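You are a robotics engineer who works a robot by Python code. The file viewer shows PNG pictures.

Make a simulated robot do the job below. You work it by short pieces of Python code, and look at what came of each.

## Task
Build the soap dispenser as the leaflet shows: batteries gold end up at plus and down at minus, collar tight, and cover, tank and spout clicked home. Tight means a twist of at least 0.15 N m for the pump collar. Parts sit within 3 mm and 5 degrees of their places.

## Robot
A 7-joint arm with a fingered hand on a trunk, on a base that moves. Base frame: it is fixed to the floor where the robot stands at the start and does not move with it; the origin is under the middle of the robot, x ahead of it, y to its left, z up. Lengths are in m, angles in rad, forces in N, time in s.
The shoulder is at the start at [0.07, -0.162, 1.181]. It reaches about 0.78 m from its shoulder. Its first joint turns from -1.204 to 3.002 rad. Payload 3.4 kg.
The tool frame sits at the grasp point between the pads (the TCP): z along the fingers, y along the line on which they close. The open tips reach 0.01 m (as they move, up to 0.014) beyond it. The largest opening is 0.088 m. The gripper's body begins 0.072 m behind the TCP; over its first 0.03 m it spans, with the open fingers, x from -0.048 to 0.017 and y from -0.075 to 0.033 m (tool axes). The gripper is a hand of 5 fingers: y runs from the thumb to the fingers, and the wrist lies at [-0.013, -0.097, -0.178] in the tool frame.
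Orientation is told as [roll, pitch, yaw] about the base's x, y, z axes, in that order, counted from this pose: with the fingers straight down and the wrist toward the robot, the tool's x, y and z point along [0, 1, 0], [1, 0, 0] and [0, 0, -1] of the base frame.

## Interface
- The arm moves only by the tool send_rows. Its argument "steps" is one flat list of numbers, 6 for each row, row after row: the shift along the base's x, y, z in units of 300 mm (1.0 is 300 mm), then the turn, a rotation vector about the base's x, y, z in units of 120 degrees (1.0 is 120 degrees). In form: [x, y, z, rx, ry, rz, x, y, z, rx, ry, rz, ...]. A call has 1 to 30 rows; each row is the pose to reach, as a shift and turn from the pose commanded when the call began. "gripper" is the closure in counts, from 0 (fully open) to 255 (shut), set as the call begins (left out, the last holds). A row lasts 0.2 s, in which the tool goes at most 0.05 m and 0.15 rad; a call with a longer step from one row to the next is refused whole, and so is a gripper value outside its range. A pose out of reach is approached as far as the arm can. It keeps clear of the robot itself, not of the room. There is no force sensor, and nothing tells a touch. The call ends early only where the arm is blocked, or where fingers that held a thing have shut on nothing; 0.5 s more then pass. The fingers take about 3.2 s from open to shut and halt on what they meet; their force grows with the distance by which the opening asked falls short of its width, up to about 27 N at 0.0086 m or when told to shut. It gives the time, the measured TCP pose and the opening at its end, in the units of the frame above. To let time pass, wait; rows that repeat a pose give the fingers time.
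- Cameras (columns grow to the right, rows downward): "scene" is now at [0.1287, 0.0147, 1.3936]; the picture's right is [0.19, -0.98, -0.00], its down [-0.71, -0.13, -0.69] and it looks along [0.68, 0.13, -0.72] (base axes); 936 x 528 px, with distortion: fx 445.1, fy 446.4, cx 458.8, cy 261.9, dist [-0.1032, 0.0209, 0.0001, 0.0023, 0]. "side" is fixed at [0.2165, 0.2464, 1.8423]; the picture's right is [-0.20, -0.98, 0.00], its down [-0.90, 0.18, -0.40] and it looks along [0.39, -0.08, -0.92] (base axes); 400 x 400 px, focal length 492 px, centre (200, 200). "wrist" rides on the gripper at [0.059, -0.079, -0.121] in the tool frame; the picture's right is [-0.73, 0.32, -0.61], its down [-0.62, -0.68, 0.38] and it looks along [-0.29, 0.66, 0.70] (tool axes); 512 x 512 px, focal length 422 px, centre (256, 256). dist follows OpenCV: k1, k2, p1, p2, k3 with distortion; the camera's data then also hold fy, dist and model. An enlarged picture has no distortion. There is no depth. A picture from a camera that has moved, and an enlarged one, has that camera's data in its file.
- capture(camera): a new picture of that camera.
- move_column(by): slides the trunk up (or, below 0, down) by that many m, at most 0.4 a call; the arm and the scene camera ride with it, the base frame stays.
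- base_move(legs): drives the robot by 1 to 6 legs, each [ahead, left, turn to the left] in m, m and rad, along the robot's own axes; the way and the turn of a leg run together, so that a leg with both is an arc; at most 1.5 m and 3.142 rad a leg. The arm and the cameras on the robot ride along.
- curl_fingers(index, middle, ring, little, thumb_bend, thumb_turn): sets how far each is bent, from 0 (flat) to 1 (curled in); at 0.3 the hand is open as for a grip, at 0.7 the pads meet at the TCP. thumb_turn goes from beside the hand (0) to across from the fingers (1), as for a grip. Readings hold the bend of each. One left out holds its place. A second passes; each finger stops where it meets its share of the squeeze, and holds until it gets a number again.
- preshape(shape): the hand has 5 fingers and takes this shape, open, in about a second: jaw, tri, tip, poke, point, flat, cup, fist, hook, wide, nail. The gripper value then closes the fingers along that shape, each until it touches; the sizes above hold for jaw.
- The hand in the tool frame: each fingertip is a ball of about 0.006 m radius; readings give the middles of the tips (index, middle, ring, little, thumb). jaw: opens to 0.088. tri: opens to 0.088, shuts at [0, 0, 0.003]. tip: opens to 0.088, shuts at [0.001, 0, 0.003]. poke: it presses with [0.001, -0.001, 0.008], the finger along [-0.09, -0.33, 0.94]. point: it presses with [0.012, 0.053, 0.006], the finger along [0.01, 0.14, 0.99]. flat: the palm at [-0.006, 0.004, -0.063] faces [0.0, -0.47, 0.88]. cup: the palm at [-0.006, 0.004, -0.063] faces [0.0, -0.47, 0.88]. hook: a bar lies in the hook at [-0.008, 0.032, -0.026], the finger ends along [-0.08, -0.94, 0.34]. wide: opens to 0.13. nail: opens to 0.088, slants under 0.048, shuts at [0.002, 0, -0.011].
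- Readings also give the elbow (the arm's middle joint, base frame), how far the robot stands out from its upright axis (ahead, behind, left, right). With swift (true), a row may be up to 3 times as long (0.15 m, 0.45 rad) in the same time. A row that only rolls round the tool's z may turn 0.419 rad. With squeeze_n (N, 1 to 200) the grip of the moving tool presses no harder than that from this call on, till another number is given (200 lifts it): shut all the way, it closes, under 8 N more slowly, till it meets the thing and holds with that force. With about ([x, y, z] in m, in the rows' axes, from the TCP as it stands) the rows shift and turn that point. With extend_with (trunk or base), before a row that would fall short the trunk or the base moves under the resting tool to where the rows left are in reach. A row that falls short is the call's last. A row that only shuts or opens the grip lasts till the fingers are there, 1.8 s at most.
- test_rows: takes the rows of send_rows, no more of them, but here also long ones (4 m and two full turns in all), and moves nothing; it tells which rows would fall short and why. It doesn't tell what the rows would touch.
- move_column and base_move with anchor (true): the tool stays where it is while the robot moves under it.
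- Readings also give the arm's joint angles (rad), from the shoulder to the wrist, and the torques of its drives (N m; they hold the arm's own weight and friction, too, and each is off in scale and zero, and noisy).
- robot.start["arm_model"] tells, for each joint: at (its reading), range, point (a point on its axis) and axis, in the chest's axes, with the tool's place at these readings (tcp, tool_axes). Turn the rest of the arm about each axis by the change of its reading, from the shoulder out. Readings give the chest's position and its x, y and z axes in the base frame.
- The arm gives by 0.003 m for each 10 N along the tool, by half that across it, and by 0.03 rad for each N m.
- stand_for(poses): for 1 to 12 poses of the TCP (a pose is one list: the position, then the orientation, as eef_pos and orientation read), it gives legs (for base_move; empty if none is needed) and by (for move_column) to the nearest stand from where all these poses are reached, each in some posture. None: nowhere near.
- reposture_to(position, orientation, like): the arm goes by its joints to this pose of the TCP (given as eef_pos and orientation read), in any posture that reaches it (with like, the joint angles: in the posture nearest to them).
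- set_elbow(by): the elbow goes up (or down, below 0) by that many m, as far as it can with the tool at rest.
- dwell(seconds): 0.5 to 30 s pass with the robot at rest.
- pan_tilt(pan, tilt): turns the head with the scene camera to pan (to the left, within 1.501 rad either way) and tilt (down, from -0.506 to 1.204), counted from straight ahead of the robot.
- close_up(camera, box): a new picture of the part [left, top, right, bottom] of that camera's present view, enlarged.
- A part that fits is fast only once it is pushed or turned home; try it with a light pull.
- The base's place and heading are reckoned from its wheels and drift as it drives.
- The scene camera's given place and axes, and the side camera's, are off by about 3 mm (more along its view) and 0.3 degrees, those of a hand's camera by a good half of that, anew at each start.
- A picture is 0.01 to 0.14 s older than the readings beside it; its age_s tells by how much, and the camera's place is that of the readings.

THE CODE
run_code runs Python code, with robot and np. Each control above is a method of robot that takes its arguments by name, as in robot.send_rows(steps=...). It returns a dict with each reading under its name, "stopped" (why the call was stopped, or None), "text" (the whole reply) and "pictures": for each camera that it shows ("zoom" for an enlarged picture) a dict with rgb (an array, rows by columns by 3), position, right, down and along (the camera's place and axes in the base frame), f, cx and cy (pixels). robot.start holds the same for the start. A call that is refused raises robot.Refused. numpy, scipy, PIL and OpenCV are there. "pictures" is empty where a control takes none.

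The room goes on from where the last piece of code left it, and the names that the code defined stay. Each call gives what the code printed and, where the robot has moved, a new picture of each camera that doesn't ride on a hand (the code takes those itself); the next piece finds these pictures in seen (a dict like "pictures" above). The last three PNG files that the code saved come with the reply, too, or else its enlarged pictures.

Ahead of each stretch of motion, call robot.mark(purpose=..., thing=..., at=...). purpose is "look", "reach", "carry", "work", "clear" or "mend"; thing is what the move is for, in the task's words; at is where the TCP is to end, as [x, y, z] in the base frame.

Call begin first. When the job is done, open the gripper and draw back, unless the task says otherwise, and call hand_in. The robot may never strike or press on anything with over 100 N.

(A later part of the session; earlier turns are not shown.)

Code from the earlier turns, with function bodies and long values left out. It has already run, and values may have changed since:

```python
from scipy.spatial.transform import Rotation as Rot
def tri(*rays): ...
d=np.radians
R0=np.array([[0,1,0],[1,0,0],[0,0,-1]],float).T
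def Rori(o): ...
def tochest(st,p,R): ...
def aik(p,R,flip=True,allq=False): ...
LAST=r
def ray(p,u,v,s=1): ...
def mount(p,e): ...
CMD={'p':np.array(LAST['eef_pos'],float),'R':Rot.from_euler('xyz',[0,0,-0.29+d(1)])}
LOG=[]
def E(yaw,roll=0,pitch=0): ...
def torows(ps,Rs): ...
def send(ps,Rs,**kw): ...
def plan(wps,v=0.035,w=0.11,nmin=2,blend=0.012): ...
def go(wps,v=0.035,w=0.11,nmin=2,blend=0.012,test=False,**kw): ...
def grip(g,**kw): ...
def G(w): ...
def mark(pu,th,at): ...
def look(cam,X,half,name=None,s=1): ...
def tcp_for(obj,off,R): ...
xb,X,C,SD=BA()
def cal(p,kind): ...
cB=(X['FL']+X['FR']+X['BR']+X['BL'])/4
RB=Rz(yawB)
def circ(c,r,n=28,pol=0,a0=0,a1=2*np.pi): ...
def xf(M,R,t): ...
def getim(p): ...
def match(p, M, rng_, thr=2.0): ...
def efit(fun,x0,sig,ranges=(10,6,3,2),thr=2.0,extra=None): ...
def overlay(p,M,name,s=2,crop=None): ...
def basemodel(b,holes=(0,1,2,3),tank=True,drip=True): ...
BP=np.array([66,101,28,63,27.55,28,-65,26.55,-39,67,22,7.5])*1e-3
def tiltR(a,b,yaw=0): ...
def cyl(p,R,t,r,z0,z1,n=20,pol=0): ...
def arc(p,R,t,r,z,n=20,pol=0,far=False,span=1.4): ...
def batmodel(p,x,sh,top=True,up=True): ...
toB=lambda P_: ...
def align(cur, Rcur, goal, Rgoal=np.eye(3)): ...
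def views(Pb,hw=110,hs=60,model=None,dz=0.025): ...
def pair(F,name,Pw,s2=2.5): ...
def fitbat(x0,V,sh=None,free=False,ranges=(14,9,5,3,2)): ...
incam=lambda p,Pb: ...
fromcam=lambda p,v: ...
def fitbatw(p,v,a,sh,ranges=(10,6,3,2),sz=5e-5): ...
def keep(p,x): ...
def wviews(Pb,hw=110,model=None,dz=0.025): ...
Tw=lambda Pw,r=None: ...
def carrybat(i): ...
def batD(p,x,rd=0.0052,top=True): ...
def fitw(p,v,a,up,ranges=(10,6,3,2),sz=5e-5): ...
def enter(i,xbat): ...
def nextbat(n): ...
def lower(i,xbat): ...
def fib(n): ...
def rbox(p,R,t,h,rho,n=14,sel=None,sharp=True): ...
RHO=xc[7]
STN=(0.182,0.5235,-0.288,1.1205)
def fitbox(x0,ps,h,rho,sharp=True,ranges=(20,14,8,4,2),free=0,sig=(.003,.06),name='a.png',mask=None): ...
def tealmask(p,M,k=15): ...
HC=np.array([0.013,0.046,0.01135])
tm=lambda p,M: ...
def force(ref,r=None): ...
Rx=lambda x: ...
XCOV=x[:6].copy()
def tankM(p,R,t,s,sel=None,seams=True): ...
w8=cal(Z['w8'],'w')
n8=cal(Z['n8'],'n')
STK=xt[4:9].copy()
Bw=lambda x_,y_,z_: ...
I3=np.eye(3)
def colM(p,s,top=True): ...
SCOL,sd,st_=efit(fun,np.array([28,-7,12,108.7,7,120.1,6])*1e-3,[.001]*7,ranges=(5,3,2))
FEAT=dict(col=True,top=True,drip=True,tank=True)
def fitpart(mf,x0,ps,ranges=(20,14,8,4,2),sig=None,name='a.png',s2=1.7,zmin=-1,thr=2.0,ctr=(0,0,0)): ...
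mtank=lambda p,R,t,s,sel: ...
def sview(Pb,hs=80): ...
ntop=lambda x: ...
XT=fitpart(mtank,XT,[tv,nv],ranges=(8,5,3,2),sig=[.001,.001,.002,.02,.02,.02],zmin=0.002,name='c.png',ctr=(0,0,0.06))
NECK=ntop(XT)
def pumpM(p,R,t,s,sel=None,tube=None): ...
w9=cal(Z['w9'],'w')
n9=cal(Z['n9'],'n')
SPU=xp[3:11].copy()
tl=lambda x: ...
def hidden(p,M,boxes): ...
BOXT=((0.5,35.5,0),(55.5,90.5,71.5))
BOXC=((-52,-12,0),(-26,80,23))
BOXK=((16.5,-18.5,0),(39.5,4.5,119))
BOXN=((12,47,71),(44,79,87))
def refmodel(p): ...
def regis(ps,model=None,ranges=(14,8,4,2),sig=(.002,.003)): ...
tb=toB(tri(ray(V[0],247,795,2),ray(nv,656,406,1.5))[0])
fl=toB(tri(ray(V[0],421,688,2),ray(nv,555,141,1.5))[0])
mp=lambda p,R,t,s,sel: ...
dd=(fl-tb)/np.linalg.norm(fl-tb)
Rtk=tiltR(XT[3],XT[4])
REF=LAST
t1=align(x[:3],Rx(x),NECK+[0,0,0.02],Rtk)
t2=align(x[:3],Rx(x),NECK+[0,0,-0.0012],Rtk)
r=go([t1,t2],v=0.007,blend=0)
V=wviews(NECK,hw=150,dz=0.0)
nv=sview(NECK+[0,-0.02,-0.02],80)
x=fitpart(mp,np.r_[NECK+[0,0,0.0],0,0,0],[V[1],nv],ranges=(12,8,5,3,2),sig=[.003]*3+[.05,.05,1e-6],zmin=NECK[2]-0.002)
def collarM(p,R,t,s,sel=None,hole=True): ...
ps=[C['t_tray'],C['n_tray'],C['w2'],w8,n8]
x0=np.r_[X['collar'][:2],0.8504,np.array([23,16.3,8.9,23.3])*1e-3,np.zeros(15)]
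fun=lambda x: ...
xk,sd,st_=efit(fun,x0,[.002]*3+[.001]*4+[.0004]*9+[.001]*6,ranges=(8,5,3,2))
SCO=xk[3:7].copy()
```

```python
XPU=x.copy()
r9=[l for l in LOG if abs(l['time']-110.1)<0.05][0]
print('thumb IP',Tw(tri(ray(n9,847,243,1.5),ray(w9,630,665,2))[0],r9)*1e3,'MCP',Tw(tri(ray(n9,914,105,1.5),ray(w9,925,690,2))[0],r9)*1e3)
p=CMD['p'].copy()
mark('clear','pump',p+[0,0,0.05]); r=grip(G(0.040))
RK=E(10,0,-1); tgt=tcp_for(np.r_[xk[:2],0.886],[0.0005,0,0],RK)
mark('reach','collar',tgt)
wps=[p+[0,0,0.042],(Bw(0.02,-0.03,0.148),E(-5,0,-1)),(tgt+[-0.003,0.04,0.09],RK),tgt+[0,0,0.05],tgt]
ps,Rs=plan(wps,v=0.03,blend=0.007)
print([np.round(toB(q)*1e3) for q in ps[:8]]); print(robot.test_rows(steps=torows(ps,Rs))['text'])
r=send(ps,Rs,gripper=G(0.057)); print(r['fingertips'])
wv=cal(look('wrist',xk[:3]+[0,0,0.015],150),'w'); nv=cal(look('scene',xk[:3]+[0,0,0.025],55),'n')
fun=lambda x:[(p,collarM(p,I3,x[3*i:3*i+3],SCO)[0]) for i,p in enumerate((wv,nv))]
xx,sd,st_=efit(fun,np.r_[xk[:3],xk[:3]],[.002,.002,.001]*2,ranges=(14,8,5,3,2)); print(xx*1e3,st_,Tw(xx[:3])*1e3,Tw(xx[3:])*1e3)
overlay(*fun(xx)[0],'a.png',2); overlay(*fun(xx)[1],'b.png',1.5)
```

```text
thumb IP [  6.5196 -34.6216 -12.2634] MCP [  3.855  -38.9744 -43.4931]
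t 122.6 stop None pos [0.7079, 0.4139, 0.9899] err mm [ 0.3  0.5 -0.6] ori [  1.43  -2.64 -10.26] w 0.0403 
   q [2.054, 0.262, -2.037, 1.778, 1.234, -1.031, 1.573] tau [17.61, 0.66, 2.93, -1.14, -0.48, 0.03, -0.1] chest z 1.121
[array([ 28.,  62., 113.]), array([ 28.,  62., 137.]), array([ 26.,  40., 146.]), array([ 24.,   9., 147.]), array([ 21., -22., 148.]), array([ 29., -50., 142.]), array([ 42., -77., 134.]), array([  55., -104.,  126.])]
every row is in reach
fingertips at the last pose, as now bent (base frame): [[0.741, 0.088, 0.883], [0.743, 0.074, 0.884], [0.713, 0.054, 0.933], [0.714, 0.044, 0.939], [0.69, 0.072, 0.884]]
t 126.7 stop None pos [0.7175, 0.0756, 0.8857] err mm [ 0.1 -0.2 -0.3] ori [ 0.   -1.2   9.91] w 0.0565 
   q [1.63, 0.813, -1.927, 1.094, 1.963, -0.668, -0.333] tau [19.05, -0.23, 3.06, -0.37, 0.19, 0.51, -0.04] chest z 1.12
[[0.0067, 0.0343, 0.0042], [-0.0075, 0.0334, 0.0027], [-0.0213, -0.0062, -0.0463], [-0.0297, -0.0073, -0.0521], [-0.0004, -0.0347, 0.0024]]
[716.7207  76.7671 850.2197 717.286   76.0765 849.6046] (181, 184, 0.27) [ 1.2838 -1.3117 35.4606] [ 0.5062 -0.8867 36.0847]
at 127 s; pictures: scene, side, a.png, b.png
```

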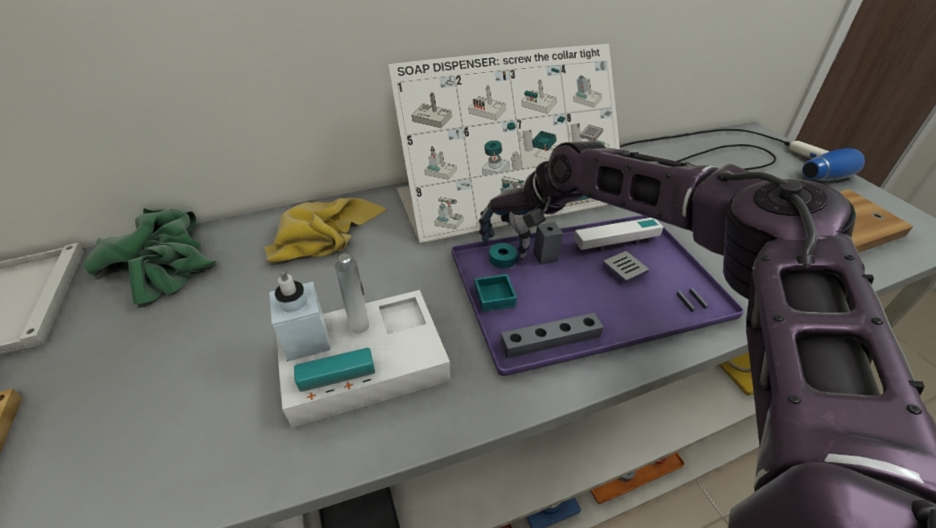

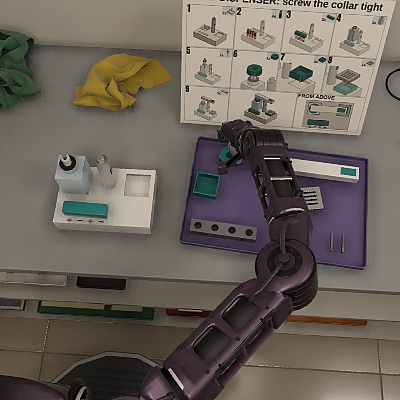

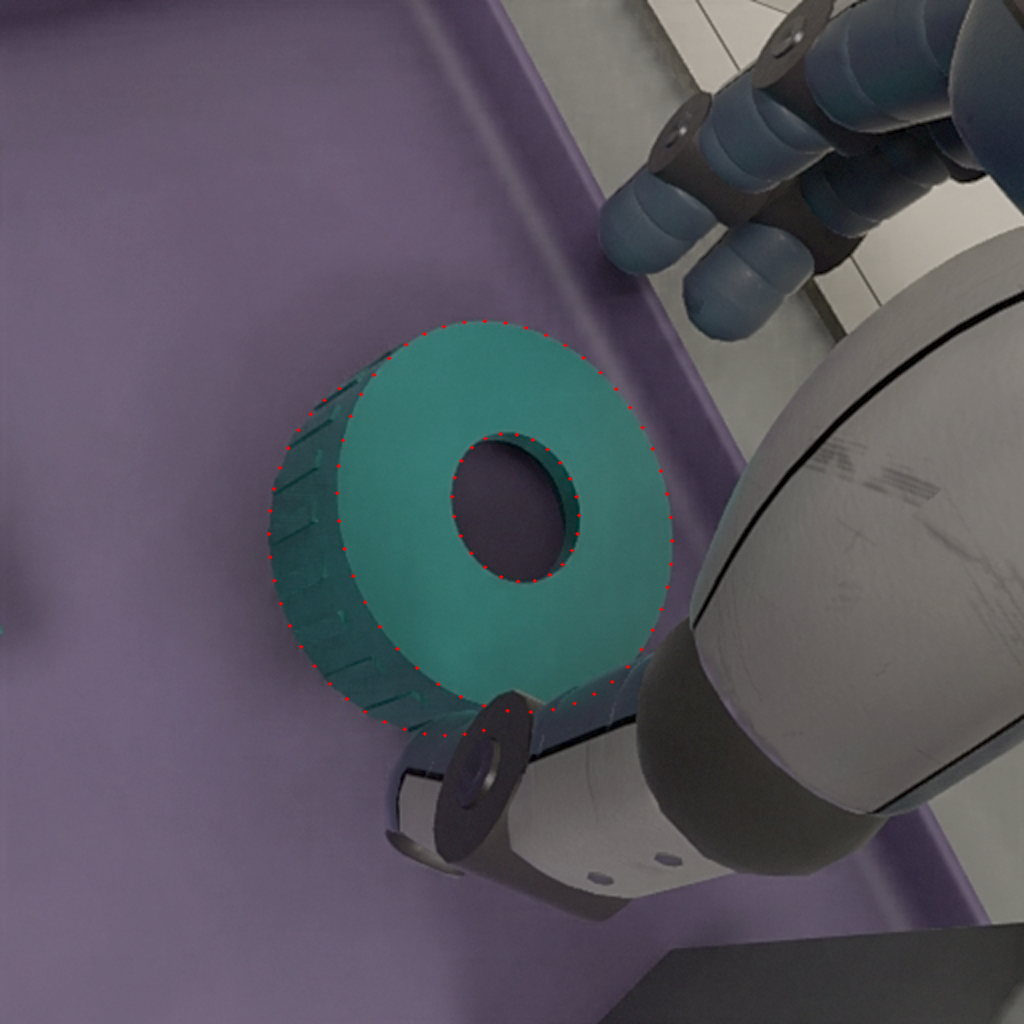

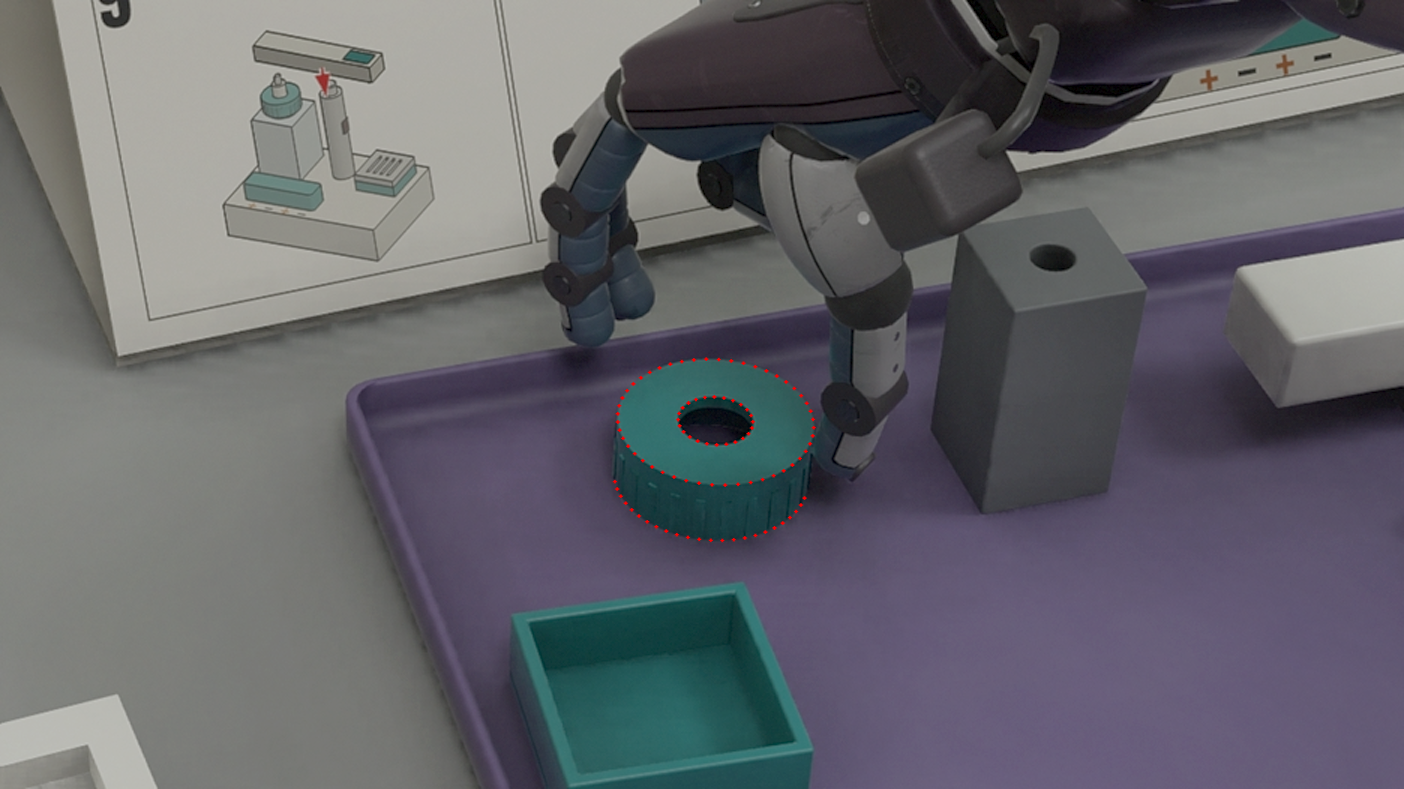

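```python
REF=LAST
tgt=CMD['p']+CMD['R'].as_matrix()@R0@np.array([0.0008,0,0])+[0,0,-0.0222]
mark('reach','collar',tgt)
r=go([tgt],v=0.011); force(REF)
r=grip(255,squeeze_n=12); print(r['fingertips']); force(REF)
wv=cal(look('wrist',xk[:3]+[0,0,0.015],150),'w'); nv=cal(look('scene',xk[:3]+[0,0,0.02],45),'n')
fun=lambda x:[(p,collarM(p,I3,x[3*i:3*i+3],SCO)[0]) for i,p in enumerate((wv,nv))]
xx,sd,st_=efit(fun,np.r_[xk[:3],xk[:3]],[.002,.002,.001]*2,ranges=(14,8,5,3,2)); print(xx*1e3,st_,Tw(xx[:3])*1e3,Tw(xx[3:])*1e3)
overlay(*fun(xx)[0],'a.png',2); overlay(*fun(xx)[1],'b.png',1.5)
```

```text
t 128.0 stop None pos [0.7155, 0.0768, 0.8676] err mm [-1.7  0.2  3.8] ori [-0.17 -1.66 10.08] w 0.0557 
   q [1.58, 0.808, -1.911, 1.086, 1.958, -0.628, -0.351] tau [15.55, 0.39, 2.17, -0.5, -0.19, 0.68, -0.07] chest z 1.1202
force on hand (dispenser axes) N [-3.7  0.4  5.6]
t 129.5 stop None pos [0.7156, 0.0774, 0.8643] err mm [-1.6  0.8  0.5] ori [ 0.   -1.15  9.91] w 0.0366 
   q [1.578, 0.805, -1.913, 1.079, 1.96, -0.634, -0.351] tau [18.08, -0.21, 2.87, -0.11, 0.15, 0.45, -0.05] chest z 1.1195
[[0.0061, 0.024, 0.0042], [-0.0082, 0.0231, 0.0031], [-0.0202, -0.006, -0.05], [-0.0301, -0.0068, -0.0545], [0.0001, -0.0275, 0.0024]]
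force on hand (dispenser axes) N [-0.3 -0.3  1.3]
[717.0386  76.6499 850.0541 716.5923  76.398  849.7889] (150, 161, 0.31) [-0.9865  1.0028 14.2688] [-1.1578  0.5147 14.5243]
at 129 s; pictures: scene, side, a.png, b.png
```

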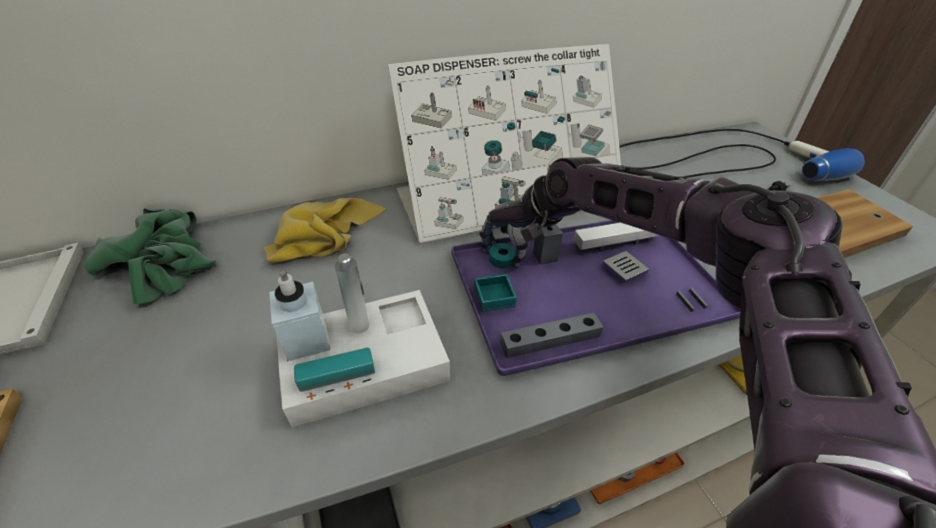

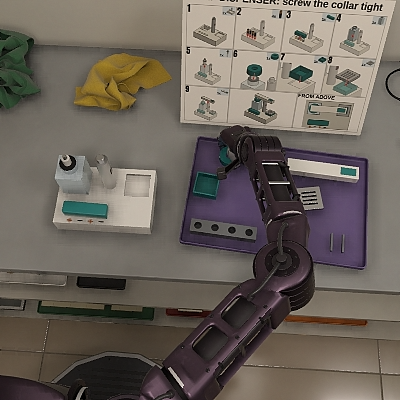

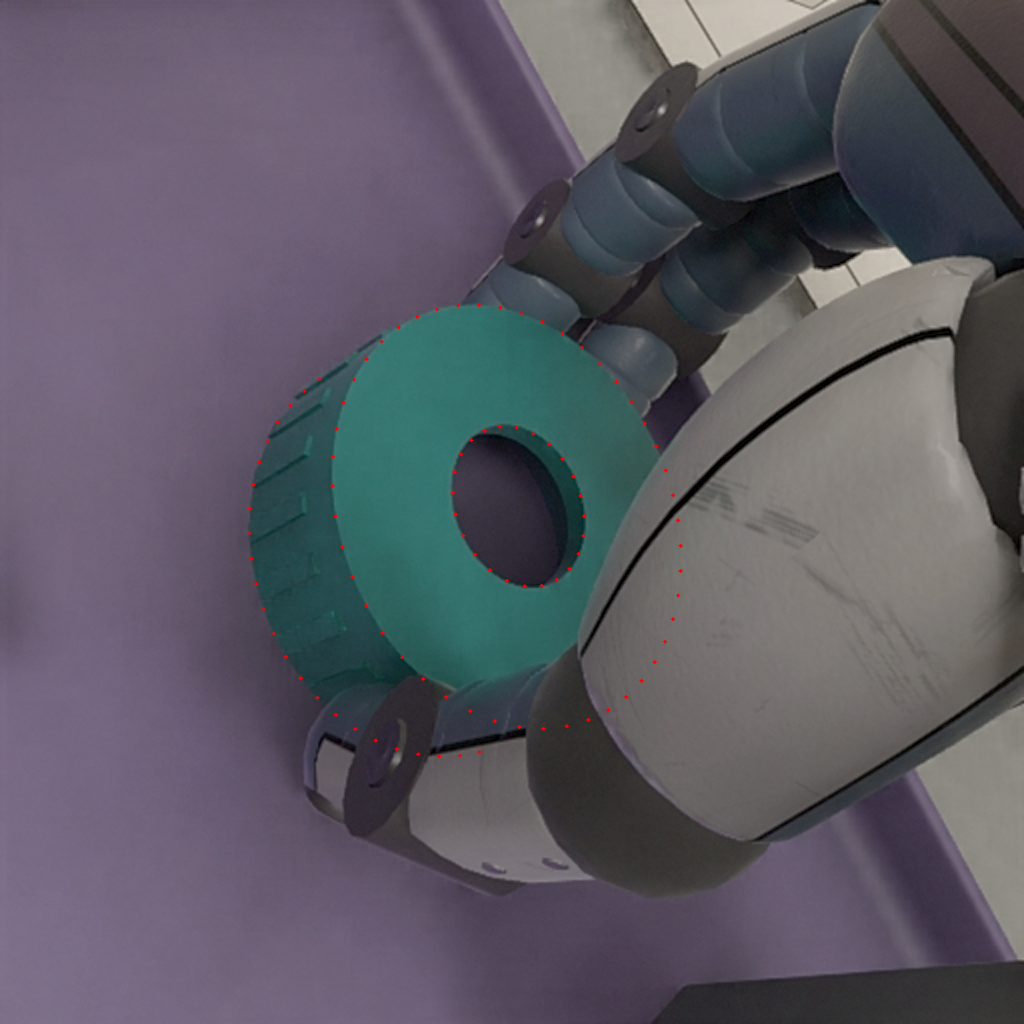

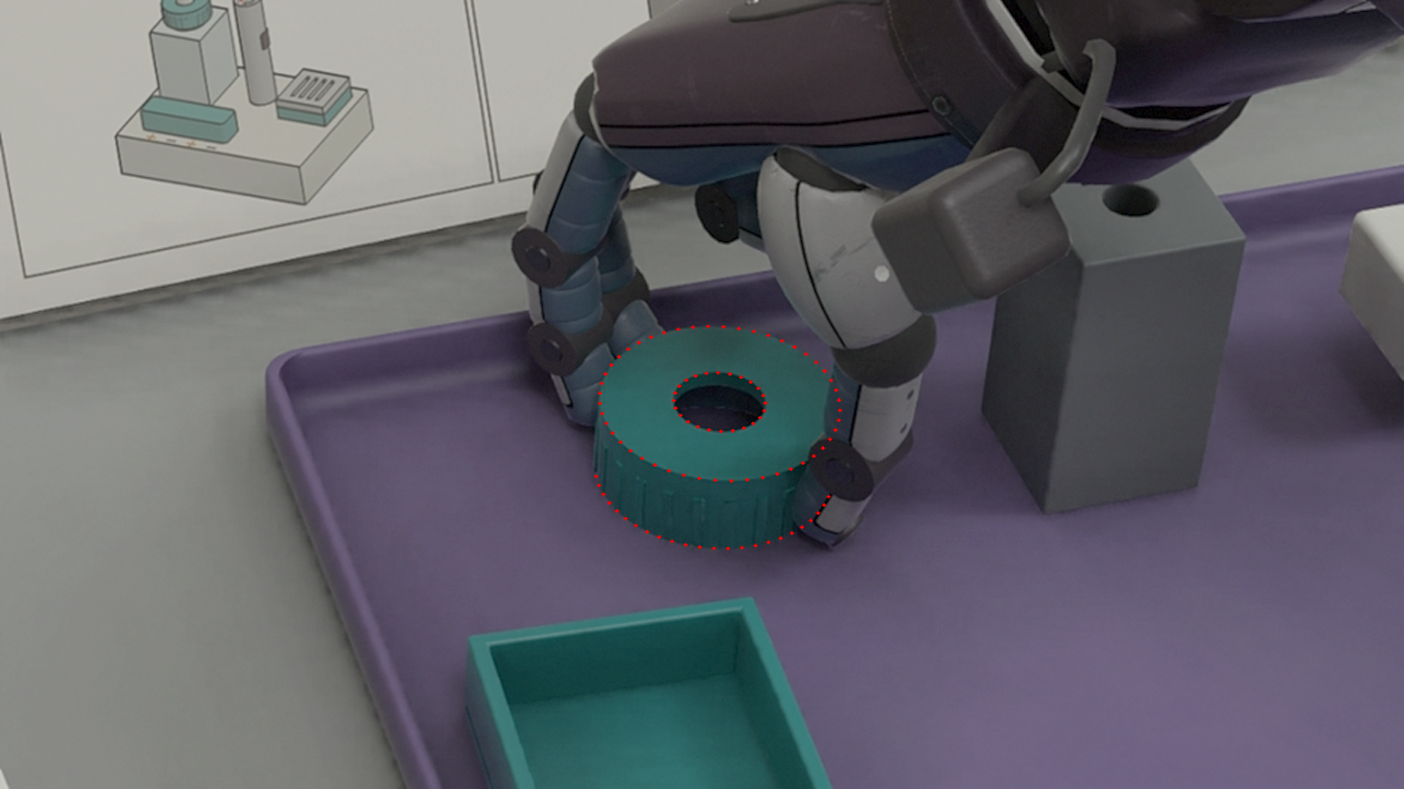

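```python
PU=XPU[:3].copy(); AX=np.array([0.0282,0.0631,0])
p=CMD['p'].copy(); RK2=E(80,0,-1.1)
tgt=tcp_for(Bw(AX[0]+0.001,AX[1],0.109),[-0.001,0,0.0144],RK2)
mark('carry','collar',tgt)
wps=[p+[-0.002,0,0.05],(Bw(0.06,-0.16,0.125),E(35,0,-1)),(Bw(0.025,-0.04,0.158),E(65,0,-1)),(np.r_[tgt[:2],cB[2]+0.156],RK2),tgt]
ps,Rs=plan(wps,v=0.028,w=0.10,blend=0.007)
print(len(ps),[np.round(toB(q)*1e3) for q in ps[-10:]]); tr=robot.test_rows(steps=torows(ps,Rs))['text']; print(tr)
assert tr.startswith('every row')
r=send(ps,Rs); print(r['fingertips']); print([l for l in r['text'].split('\n') if 'allow' in l])
FEAT['occ']=[((5,40,86),(51,86,126))]
V=wviews(NECK,hw=170,dz=0.01); nv=sview(NECK+[0,-0.02,-0.01],80)
mco=lambda p,R,t,s,sel:collarM(p,R,t,SCO)
SG=[.003]*3+[.05,.05,1e-6]
x=fitpart(mco,np.r_[toB(np.array(LAST['eef_pos'])+Rori(LAST['orientation'])@[-0.001,0,0.0144]),0,0,0],[V[1],nv],ranges=(20,14,8,5,3,2),sig=SG)
```

```text
19 [array([  47., -114.,  138.]), array([ 40., -91., 144.]), array([ 33., -67., 150.]), array([ 26., -44., 157.]), array([ 26., -16., 158.]), array([ 27.,  12., 157.]), array([ 28.,  41., 156.]), array([ 28.,  62., 149.]), array([ 28.,  63., 129.]), array([ 28.,  63., 123.])]
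every row is in reach
fingertips at the last pose, as now bent (base frame): [[0.704, 0.439, 1.007], [0.718, 0.435, 1.008], [0.726, 0.404, 1.06], [0.734, 0.401, 1.065], [0.702, 0.388, 1.007]]
t 133.6 stop None pos [0.7051, 0.4141, 1.01] err mm [-2.3  0.3 -0.2] ori [-0.11 -1.09 79.81] w 0.0372 
   q [1.742, 0.333, -1.635, 1.213, 2.227, -1.169, -0.899] tau [20.21, 0.55, 3.31, -0.04, 0.47, 0.43, -0.05] chest z 1.1206
[[0.0071, 0.0239, 0.0037], [-0.0065, 0.0222, 0.0032], [-0.0213, -0.0042, -0.0549], [-0.0311, -0.005, -0.059], [-0.0001, -0.0283, 0.0014]]
["joints allow a turn about the tool's z of: [2.793, -0.349]"]
regis [-1.1  2.5 -0.5  2.4 -0.2 -0. ] (224, 239, 0.26)
regis [-0.2  0.9  1.6  0.4 -0.3  0.4] (325, 337, 0.18)
pos [ 27.17  61.27 108.53] deg [-0.11  0.99 -0.  ] shape [] sd [0.06 0.07 0.07 3.18 2.67 0.  ] (153, 166, 0.4)
at 134 s; pictures: scene, side, a.png
```

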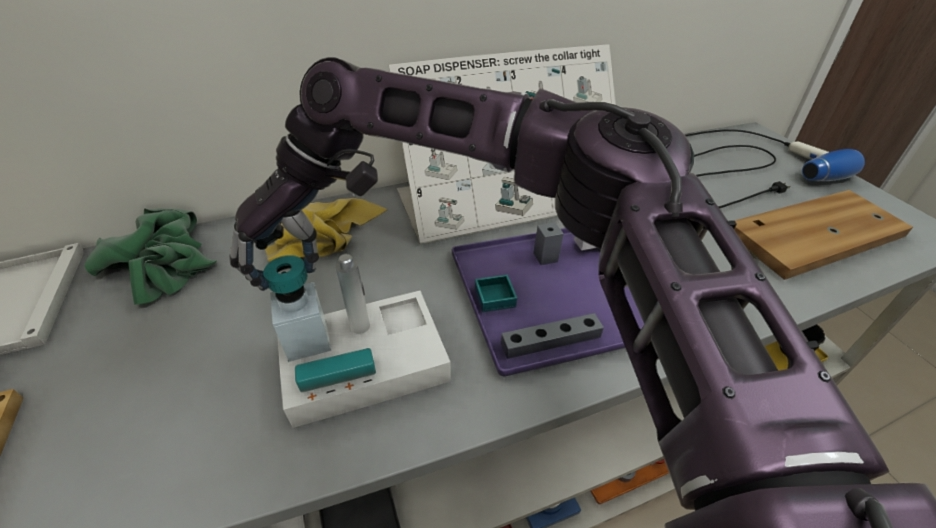

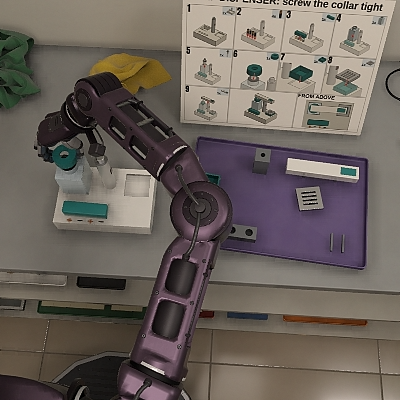

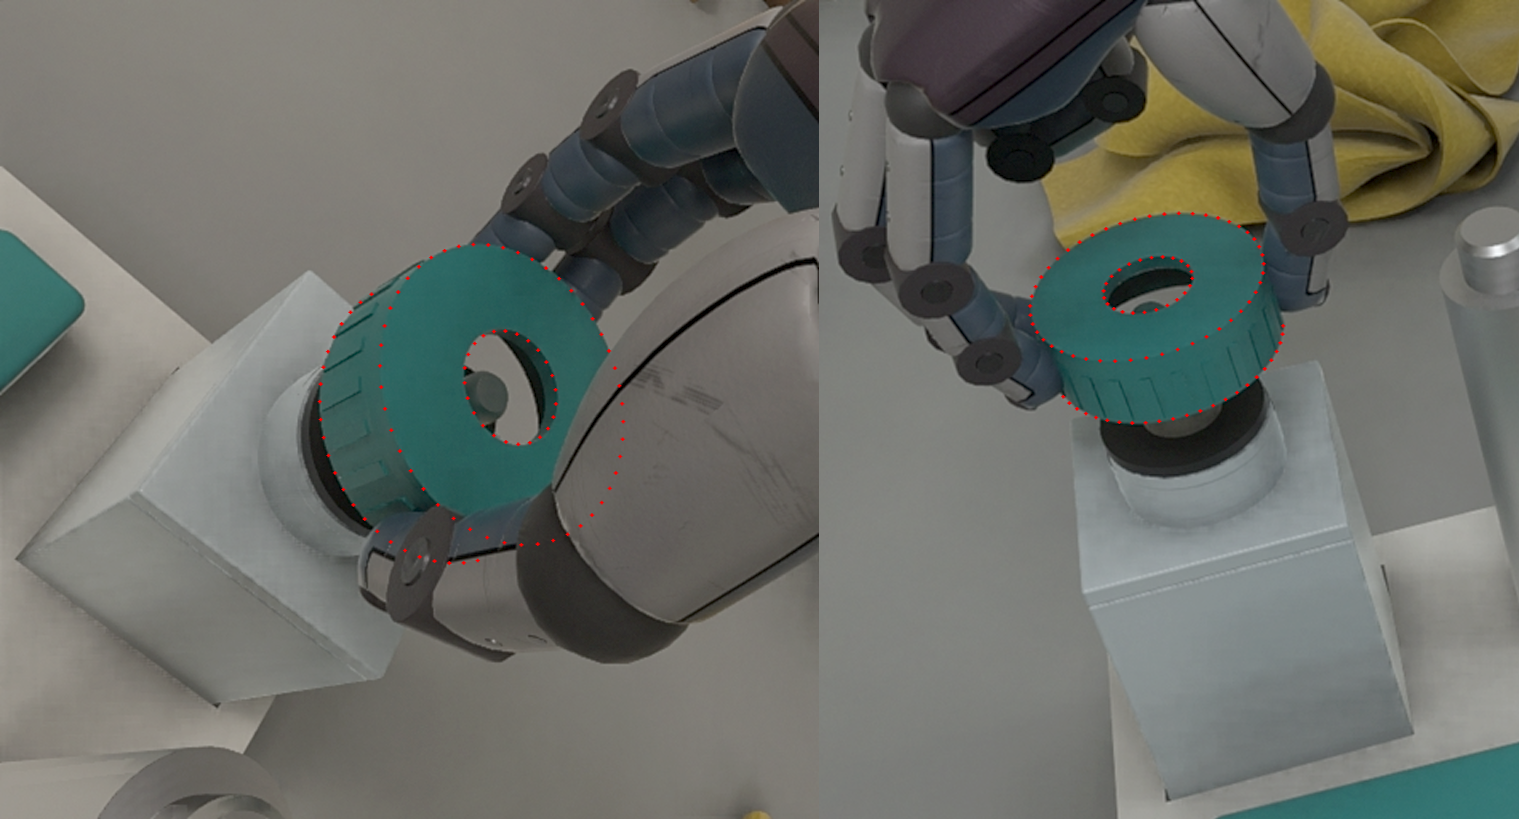

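```python
REF=LAST
t1=align(x[:3],Rx(x),AX+[0,0,0.101],Rtk); t2=align(x[:3],Rx(x),AX+[0,0,0.0905],Rtk)
mark('carry','collar',t2[0]); r=go([t1,t2],v=0.005,blend=0); print(r['fingertips']); force(REF)
def fitcol(z,ranges=(14,8,5,3,2)):
    global V,nv
    FEAT['occ']=[((5,40,74),(51,86,z*1e3+17)),((21,56,86),(35,70,117))]
    V=wviews(NECK,hw=170,dz=0.0); nv=sview(NECK+[0,-0.02,-0.02],80)
    return fitpart(mco,np.r_[AX+[0,0,z],0,0,0],[V[1],nv],ranges=ranges,sig=SG)
x=fitcol(0.0915)
```

```text
t 135.1 stop None pos [0.7078, 0.4154, 0.993] err mm [-0.9  0.1  0.8] ori [-0.57 -1.09 79.93] w 0.0372 
   q [1.724, 0.333, -1.67, 1.223, 2.227, -1.124, -0.918] tau [19.26, 0.27, 3.49, -0.48, 0.51, 0.24, -0.09] chest z 1.1202
[[0.0071, 0.0239, 0.0037], [-0.0065, 0.0222, 0.0032], [-0.0213, -0.0042, -0.0549], [-0.0311, -0.005, -0.059], [-0.0001, -0.0283, 0.0014]]
force on hand (dispenser axes) N [ 0.3  0.6 -0.3]
regis [-0.4  2.7 -0.1  1.4  1.4  2.9] (212, 222, 0.27)
regis [ 0.   0.9  1.7  0.4 -0.8  0.3] (345, 361, 0.22)
pos [28.64 63.02 90.59] deg [-0.16  0.56  0.  ] shape [] sd [0.07 0.07 0.07 3.09 2.89 0.  ] (138, 157, 0.41)
at 135 s; pictures: scene, side, a.png
```

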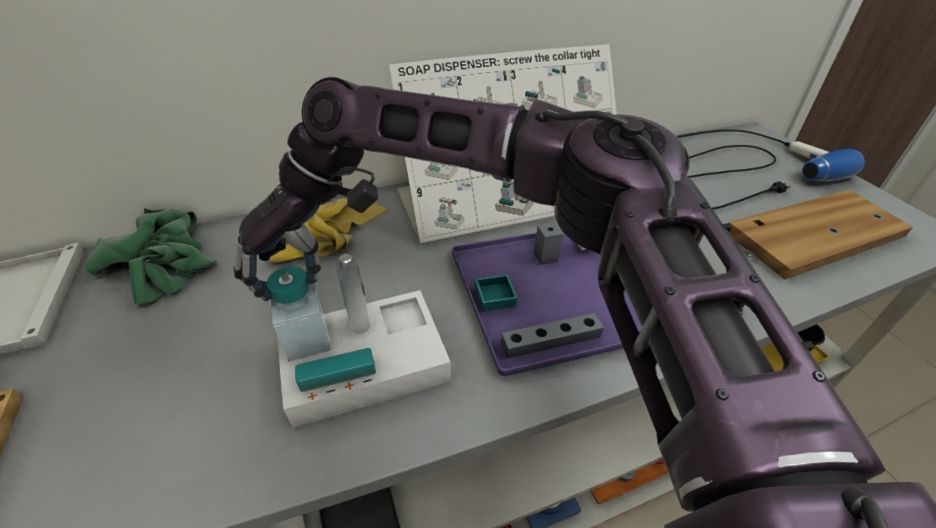

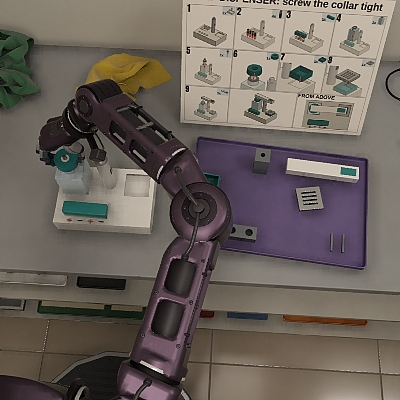

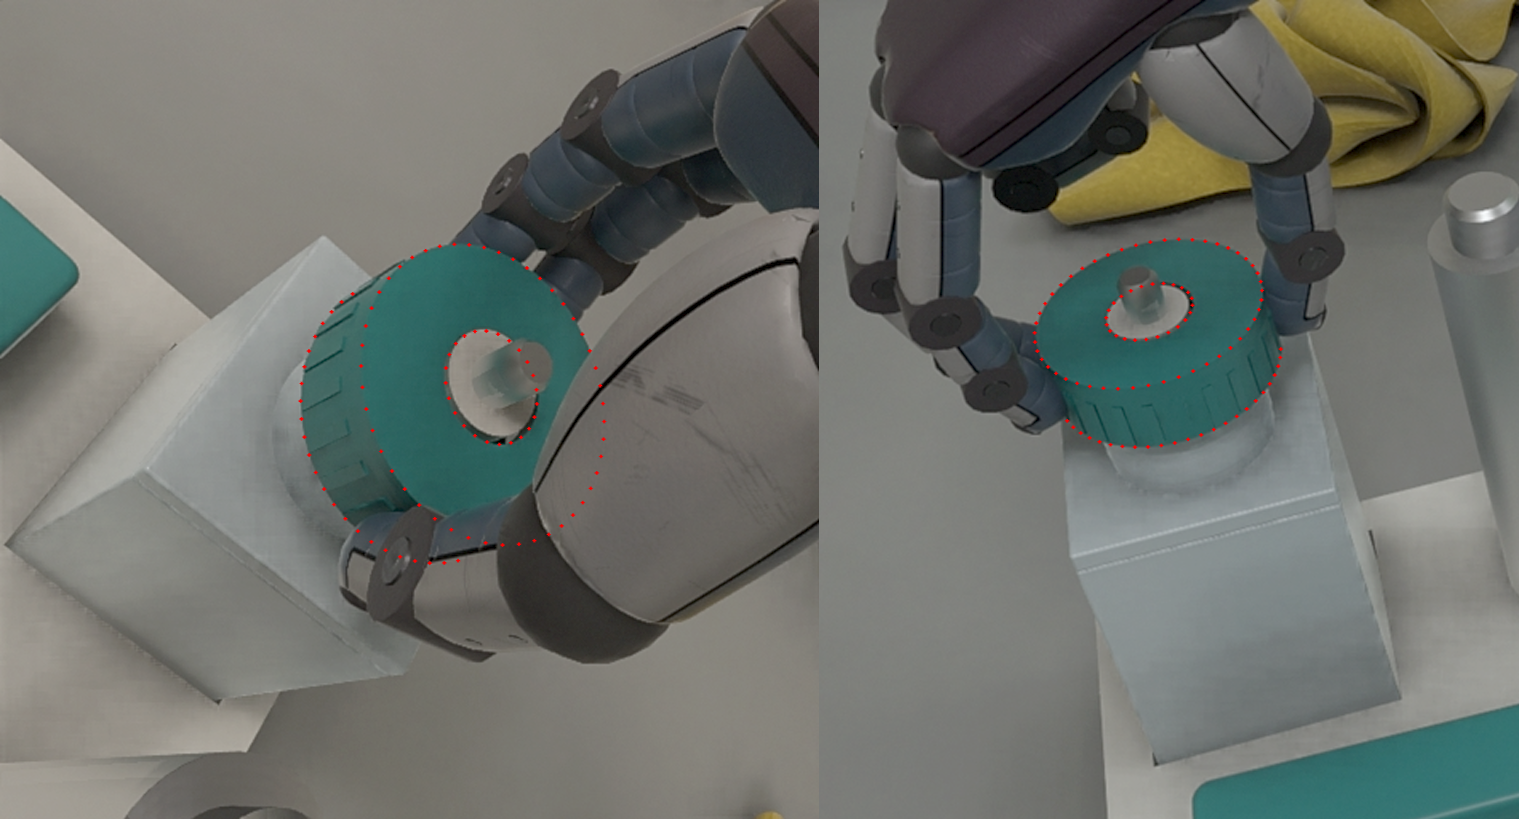

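```python
REF=LAST
t2=align(x[:3],I3,AX+[0,0,0.0785])
mark('carry','collar',t2[0]); r=go([t2],v=0.003); print(r['fingertips']); force(REF)
x=fitcol(0.080)
```

```text
t 136.7 stop None pos [0.7072, 0.416, 0.983] err mm [-1.1  0.5  2.9] ori [-0.57 -1.09 79.7 ] w 0.0366 
   q [1.705, 0.335, -1.67, 1.23, 2.215, -1.11, -0.92] tau [17.52, 0.39, 2.13, -0.11, 0.02, 0.14, -0.15] chest z 1.1209
[[0.0071, 0.0239, 0.0037], [-0.0065, 0.0222, 0.0032], [-0.0213, -0.0042, -0.0549], [-0.0311, -0.005, -0.059], [0.0002, -0.0275, 0.0035]]
force on hand (dispenser axes) N [-0.7 -0.2  4.4]
regis [-1.9  2.6  0.4  2.3  1.4  0.9] (202, 214, 0.27)
regis [-0.3  0.9  1.6  0.5 -0.3  0.4] (337, 346, 0.22)
pos [27.95 63.12 82.39] deg [0.14 0.41 0.  ] shape [] sd [0.07 0.08 0.07 3.35 2.94 0.  ] (132, 156, 0.39)
at 137 s; pictures: scene, side, a.png
```

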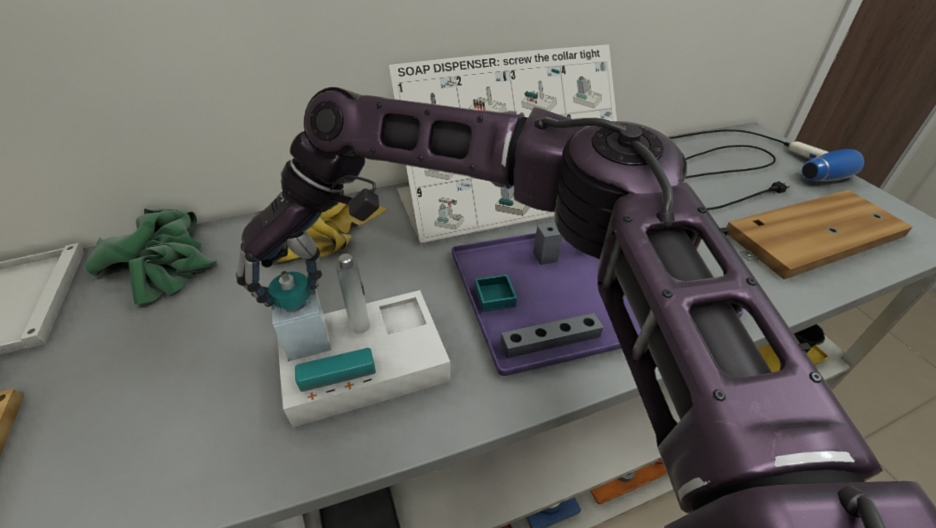

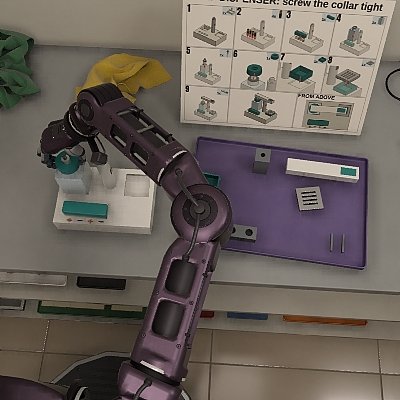

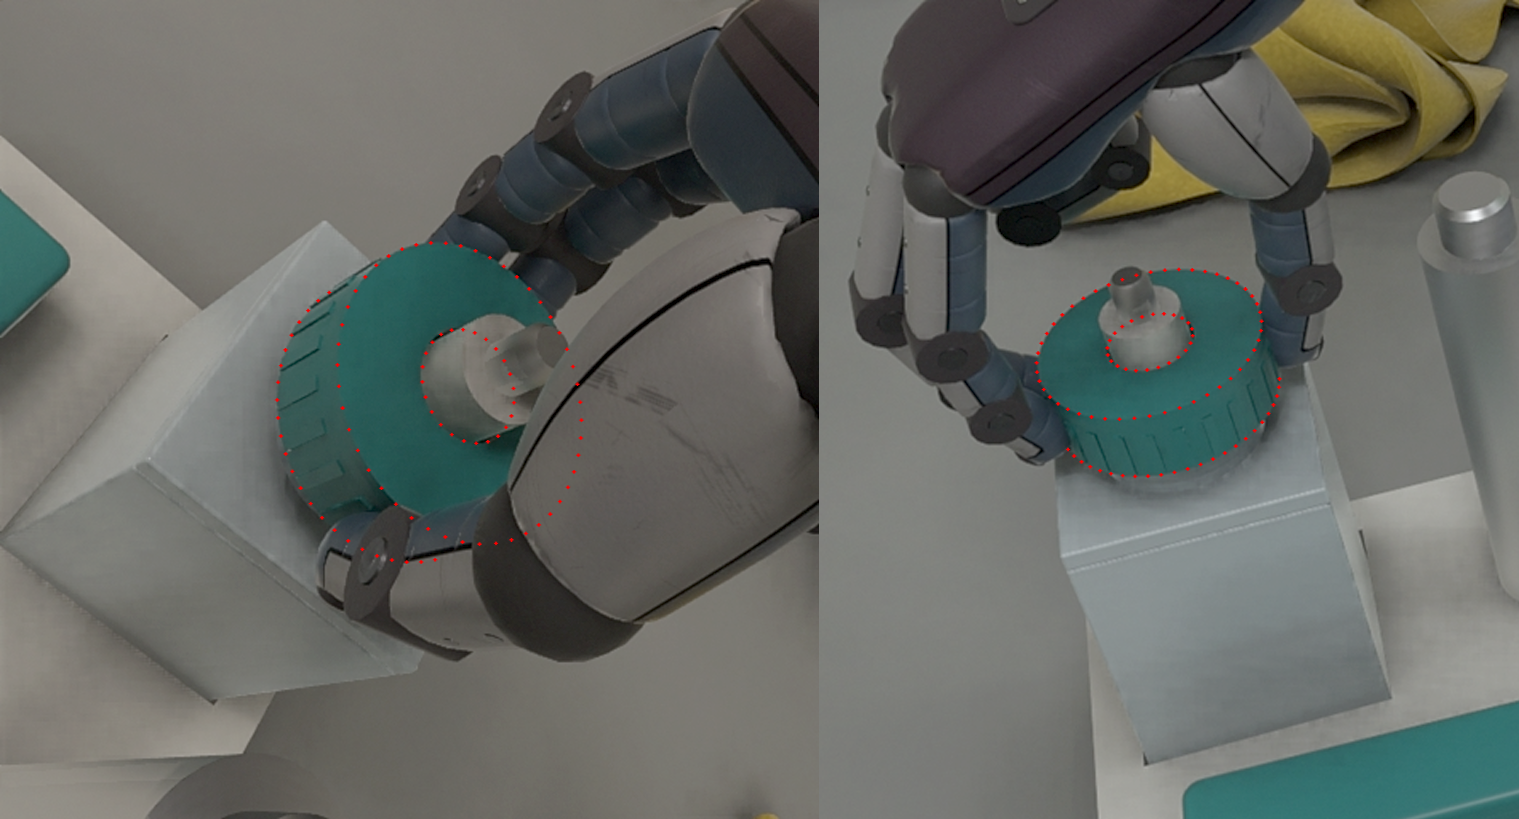

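```python
AXW=Bw(*AX); HIST=[(0,x[2])]; TURN=0
def turnrows(deg,dz,w=0.135):
    n=max(2,int(np.ceil(abs(d(deg))/w+1.3))); vel=np.minimum(1,np.minimum(np.arange(n)+0.8,n-np.arange(n)-0.4)/1.8); s=np.cumsum(vel)/vel.sum()
    ps=[];Rs=[]
    for t in s:
        R=Rot.from_rotvec([0,0,d(deg)*t]); q=CMD['p']-AXW; ps.append(AXW+R.apply(q)+[0,0,dz*t]); Rs.append(R*CMD['R'])
    return ps,Rs
print(toB(CMD['p'])*1e3)
ps,Rs=turnrows(-130,-0.0007); tr=robot.test_rows(steps=torows(ps,Rs))['text']; print(len(ps),tr)
assert tr.startswith('every row')
mark('work','collar',ps[-1]); r=send(ps,Rs); print(r['fingertips']); print([l for l in r['text'].split('\n') if 'allow' in l]); TURN+=130
x=fitcol(0.081); HIST.append((TURN,x[2]))
```

```text
[28.6289 64.6396 93.2671]
19 every row is in reach
fingertips at the last pose, as now bent (base frame): [[0.728, 0.399, 0.977], [0.716, 0.391, 0.977], [0.688, 0.404, 1.035], [0.68, 0.398, 1.039], [0.69, 0.434, 0.976]]
t 140.8 stop None pos [0.7074, 0.4143, 0.9825] err mm [-0.6  1.7  3.1] ori [ -0.52  -0.92 -49.73] w 0.0373 
   q [2.112, -0.031, -2.159, 1.529, 1.557, -1.335, 2.047] tau [14.13, 1.48, 1.79, -1.16, -0.02, 0.16, -0.01] chest z 1.1206
[[0.0071, 0.0239, 0.0037], [-0.0065, 0.0222, 0.0032], [-0.0213, -0.0042, -0.0549], [-0.0311, -0.005, -0.059], [-0.0005, -0.0278, 0.002]]
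["joints allow a turn about the tool's z of: [0.524, -2.618]"]
regis [-0.7  0.1  1.1  3.9 -3.2 -1.9] (158, 179, 0.37)
regis [ 0.1  0.7  1.6  0.2 -0.9  0.3] (342, 357, 0.23)
pos [27.89 62.67 81.52] deg [-0.16  0.17 -0.  ] shape [] sd [0.08 0.08 0.08 3.96 3.65 0.  ] (105, 133, 0.47)
at 141 s; pictures: scene, side, a.png
```

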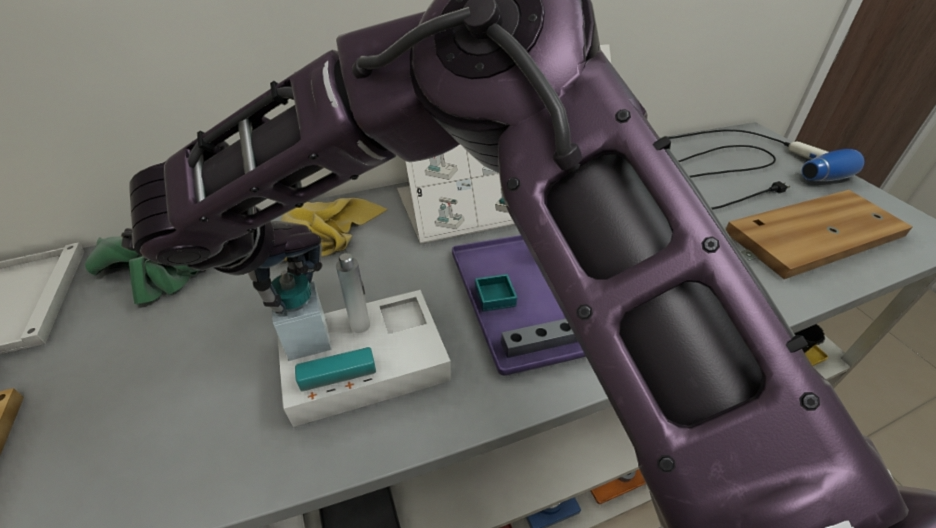

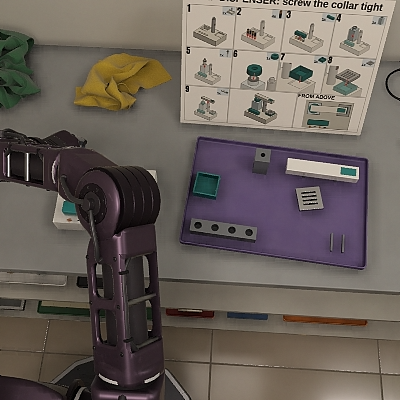

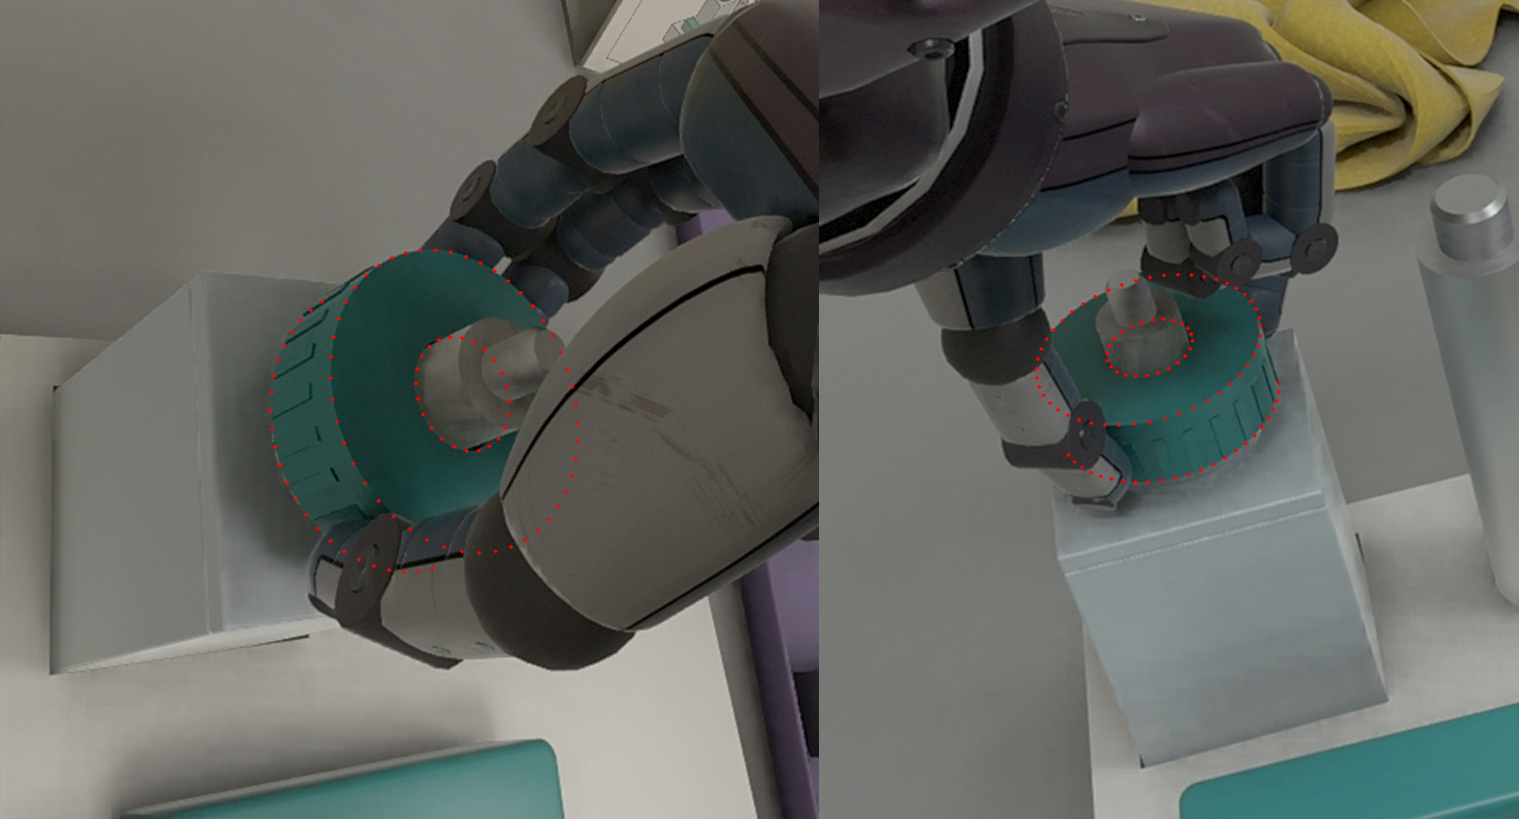

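```python
def colz(z0):
    global nv
    FEAT['occ']=[((5,40,74),(51,86,z0*1e3+17)),((21,56,86),(35,70,117))]
    nv=sview(NECK+[0,-0.02,-0.02],80)
    return fitpart(mco,np.r_[0.028,0.0629,z0,XT[3],XT[4],0],[nv],ranges=(10,6,3,2),sig=[1e-5,.0003,.004,1e-4,1e-4,1e-6],name='b.png')[2]
zc=colz(0.0815); HIST[-1]=(TURN,zc)
YAW=-50
def rollrows(y0,y1,z0,z1,w):
    deg=y1-y0; n=max(2,int(np.ceil(abs(d(deg))/w+1.3))); vel=np.minimum(1,np.minimum(np.arange(n)+0.8,n-np.arange(n)-0.4)/1.8); s=np.cumsum(vel)/vel.sum()
    return [AXW+[0,0,z0+(z1-z0)*t] for t in s],[E(y0+deg*t) for t in s]
def back(y1,zc):
    global YAW,REF
    z=zc+0.0118
    ps,Rs=rollrows(YAW+5,y1,z,z,0.28)
    ps=[CMD['p'],AXW+[0,0,z]]+ps; Rs=[CMD['R'],E(YAW+5)]+Rs
    tr=robot.test_rows(steps=torows(ps,Rs))['text']; assert tr.startswith('every row'),tr
    mark('reach','collar',ps[-1]); r=send(ps,Rs,gripper=G(0.061)); YAW=y1; REF=r; return r
r=back(90,zc)
wv=cal(look('wrist',Bw(*NECK),150,'a.png',1.6),'w')
zc=colz(zc)
```

```text
regis [ 0.1  0.7  1.6  0.2 -1.   0.3] (342, 358, 0.23)
pos [28.   63.02 81.29] deg [-0.08  0.25 -0.  ] shape [] sd [0.01 0.07 0.06 0.1  0.1  0.  ] (55, 70, 0.31)
t 144.2 stop None pos [0.7048, 0.4145, 0.9811] err mm [-2.7  0.4  1.2] ori [ 0.17 -0.34 90.24] w 0.0605 
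   q [1.658, 0.272, -1.599, 1.094, 2.225, -1.288, -1.115] tau [20.41, -0.15, 3.11, -0.1, 0.47, 0.19, -0.06] chest z 1.1206
regis [-0.2  0.9  1.6  0.4 -0.6  0.2] (351, 367, 0.26)
pos [28.   62.91 81.28] deg [-0.08  0.25  0.  ] shape [] sd [0.01 0.05 0.05 0.1  0.1  0.  ] (81, 90, 0.34)
at 144 s; pictures: scene, side, a.png, b.png
```

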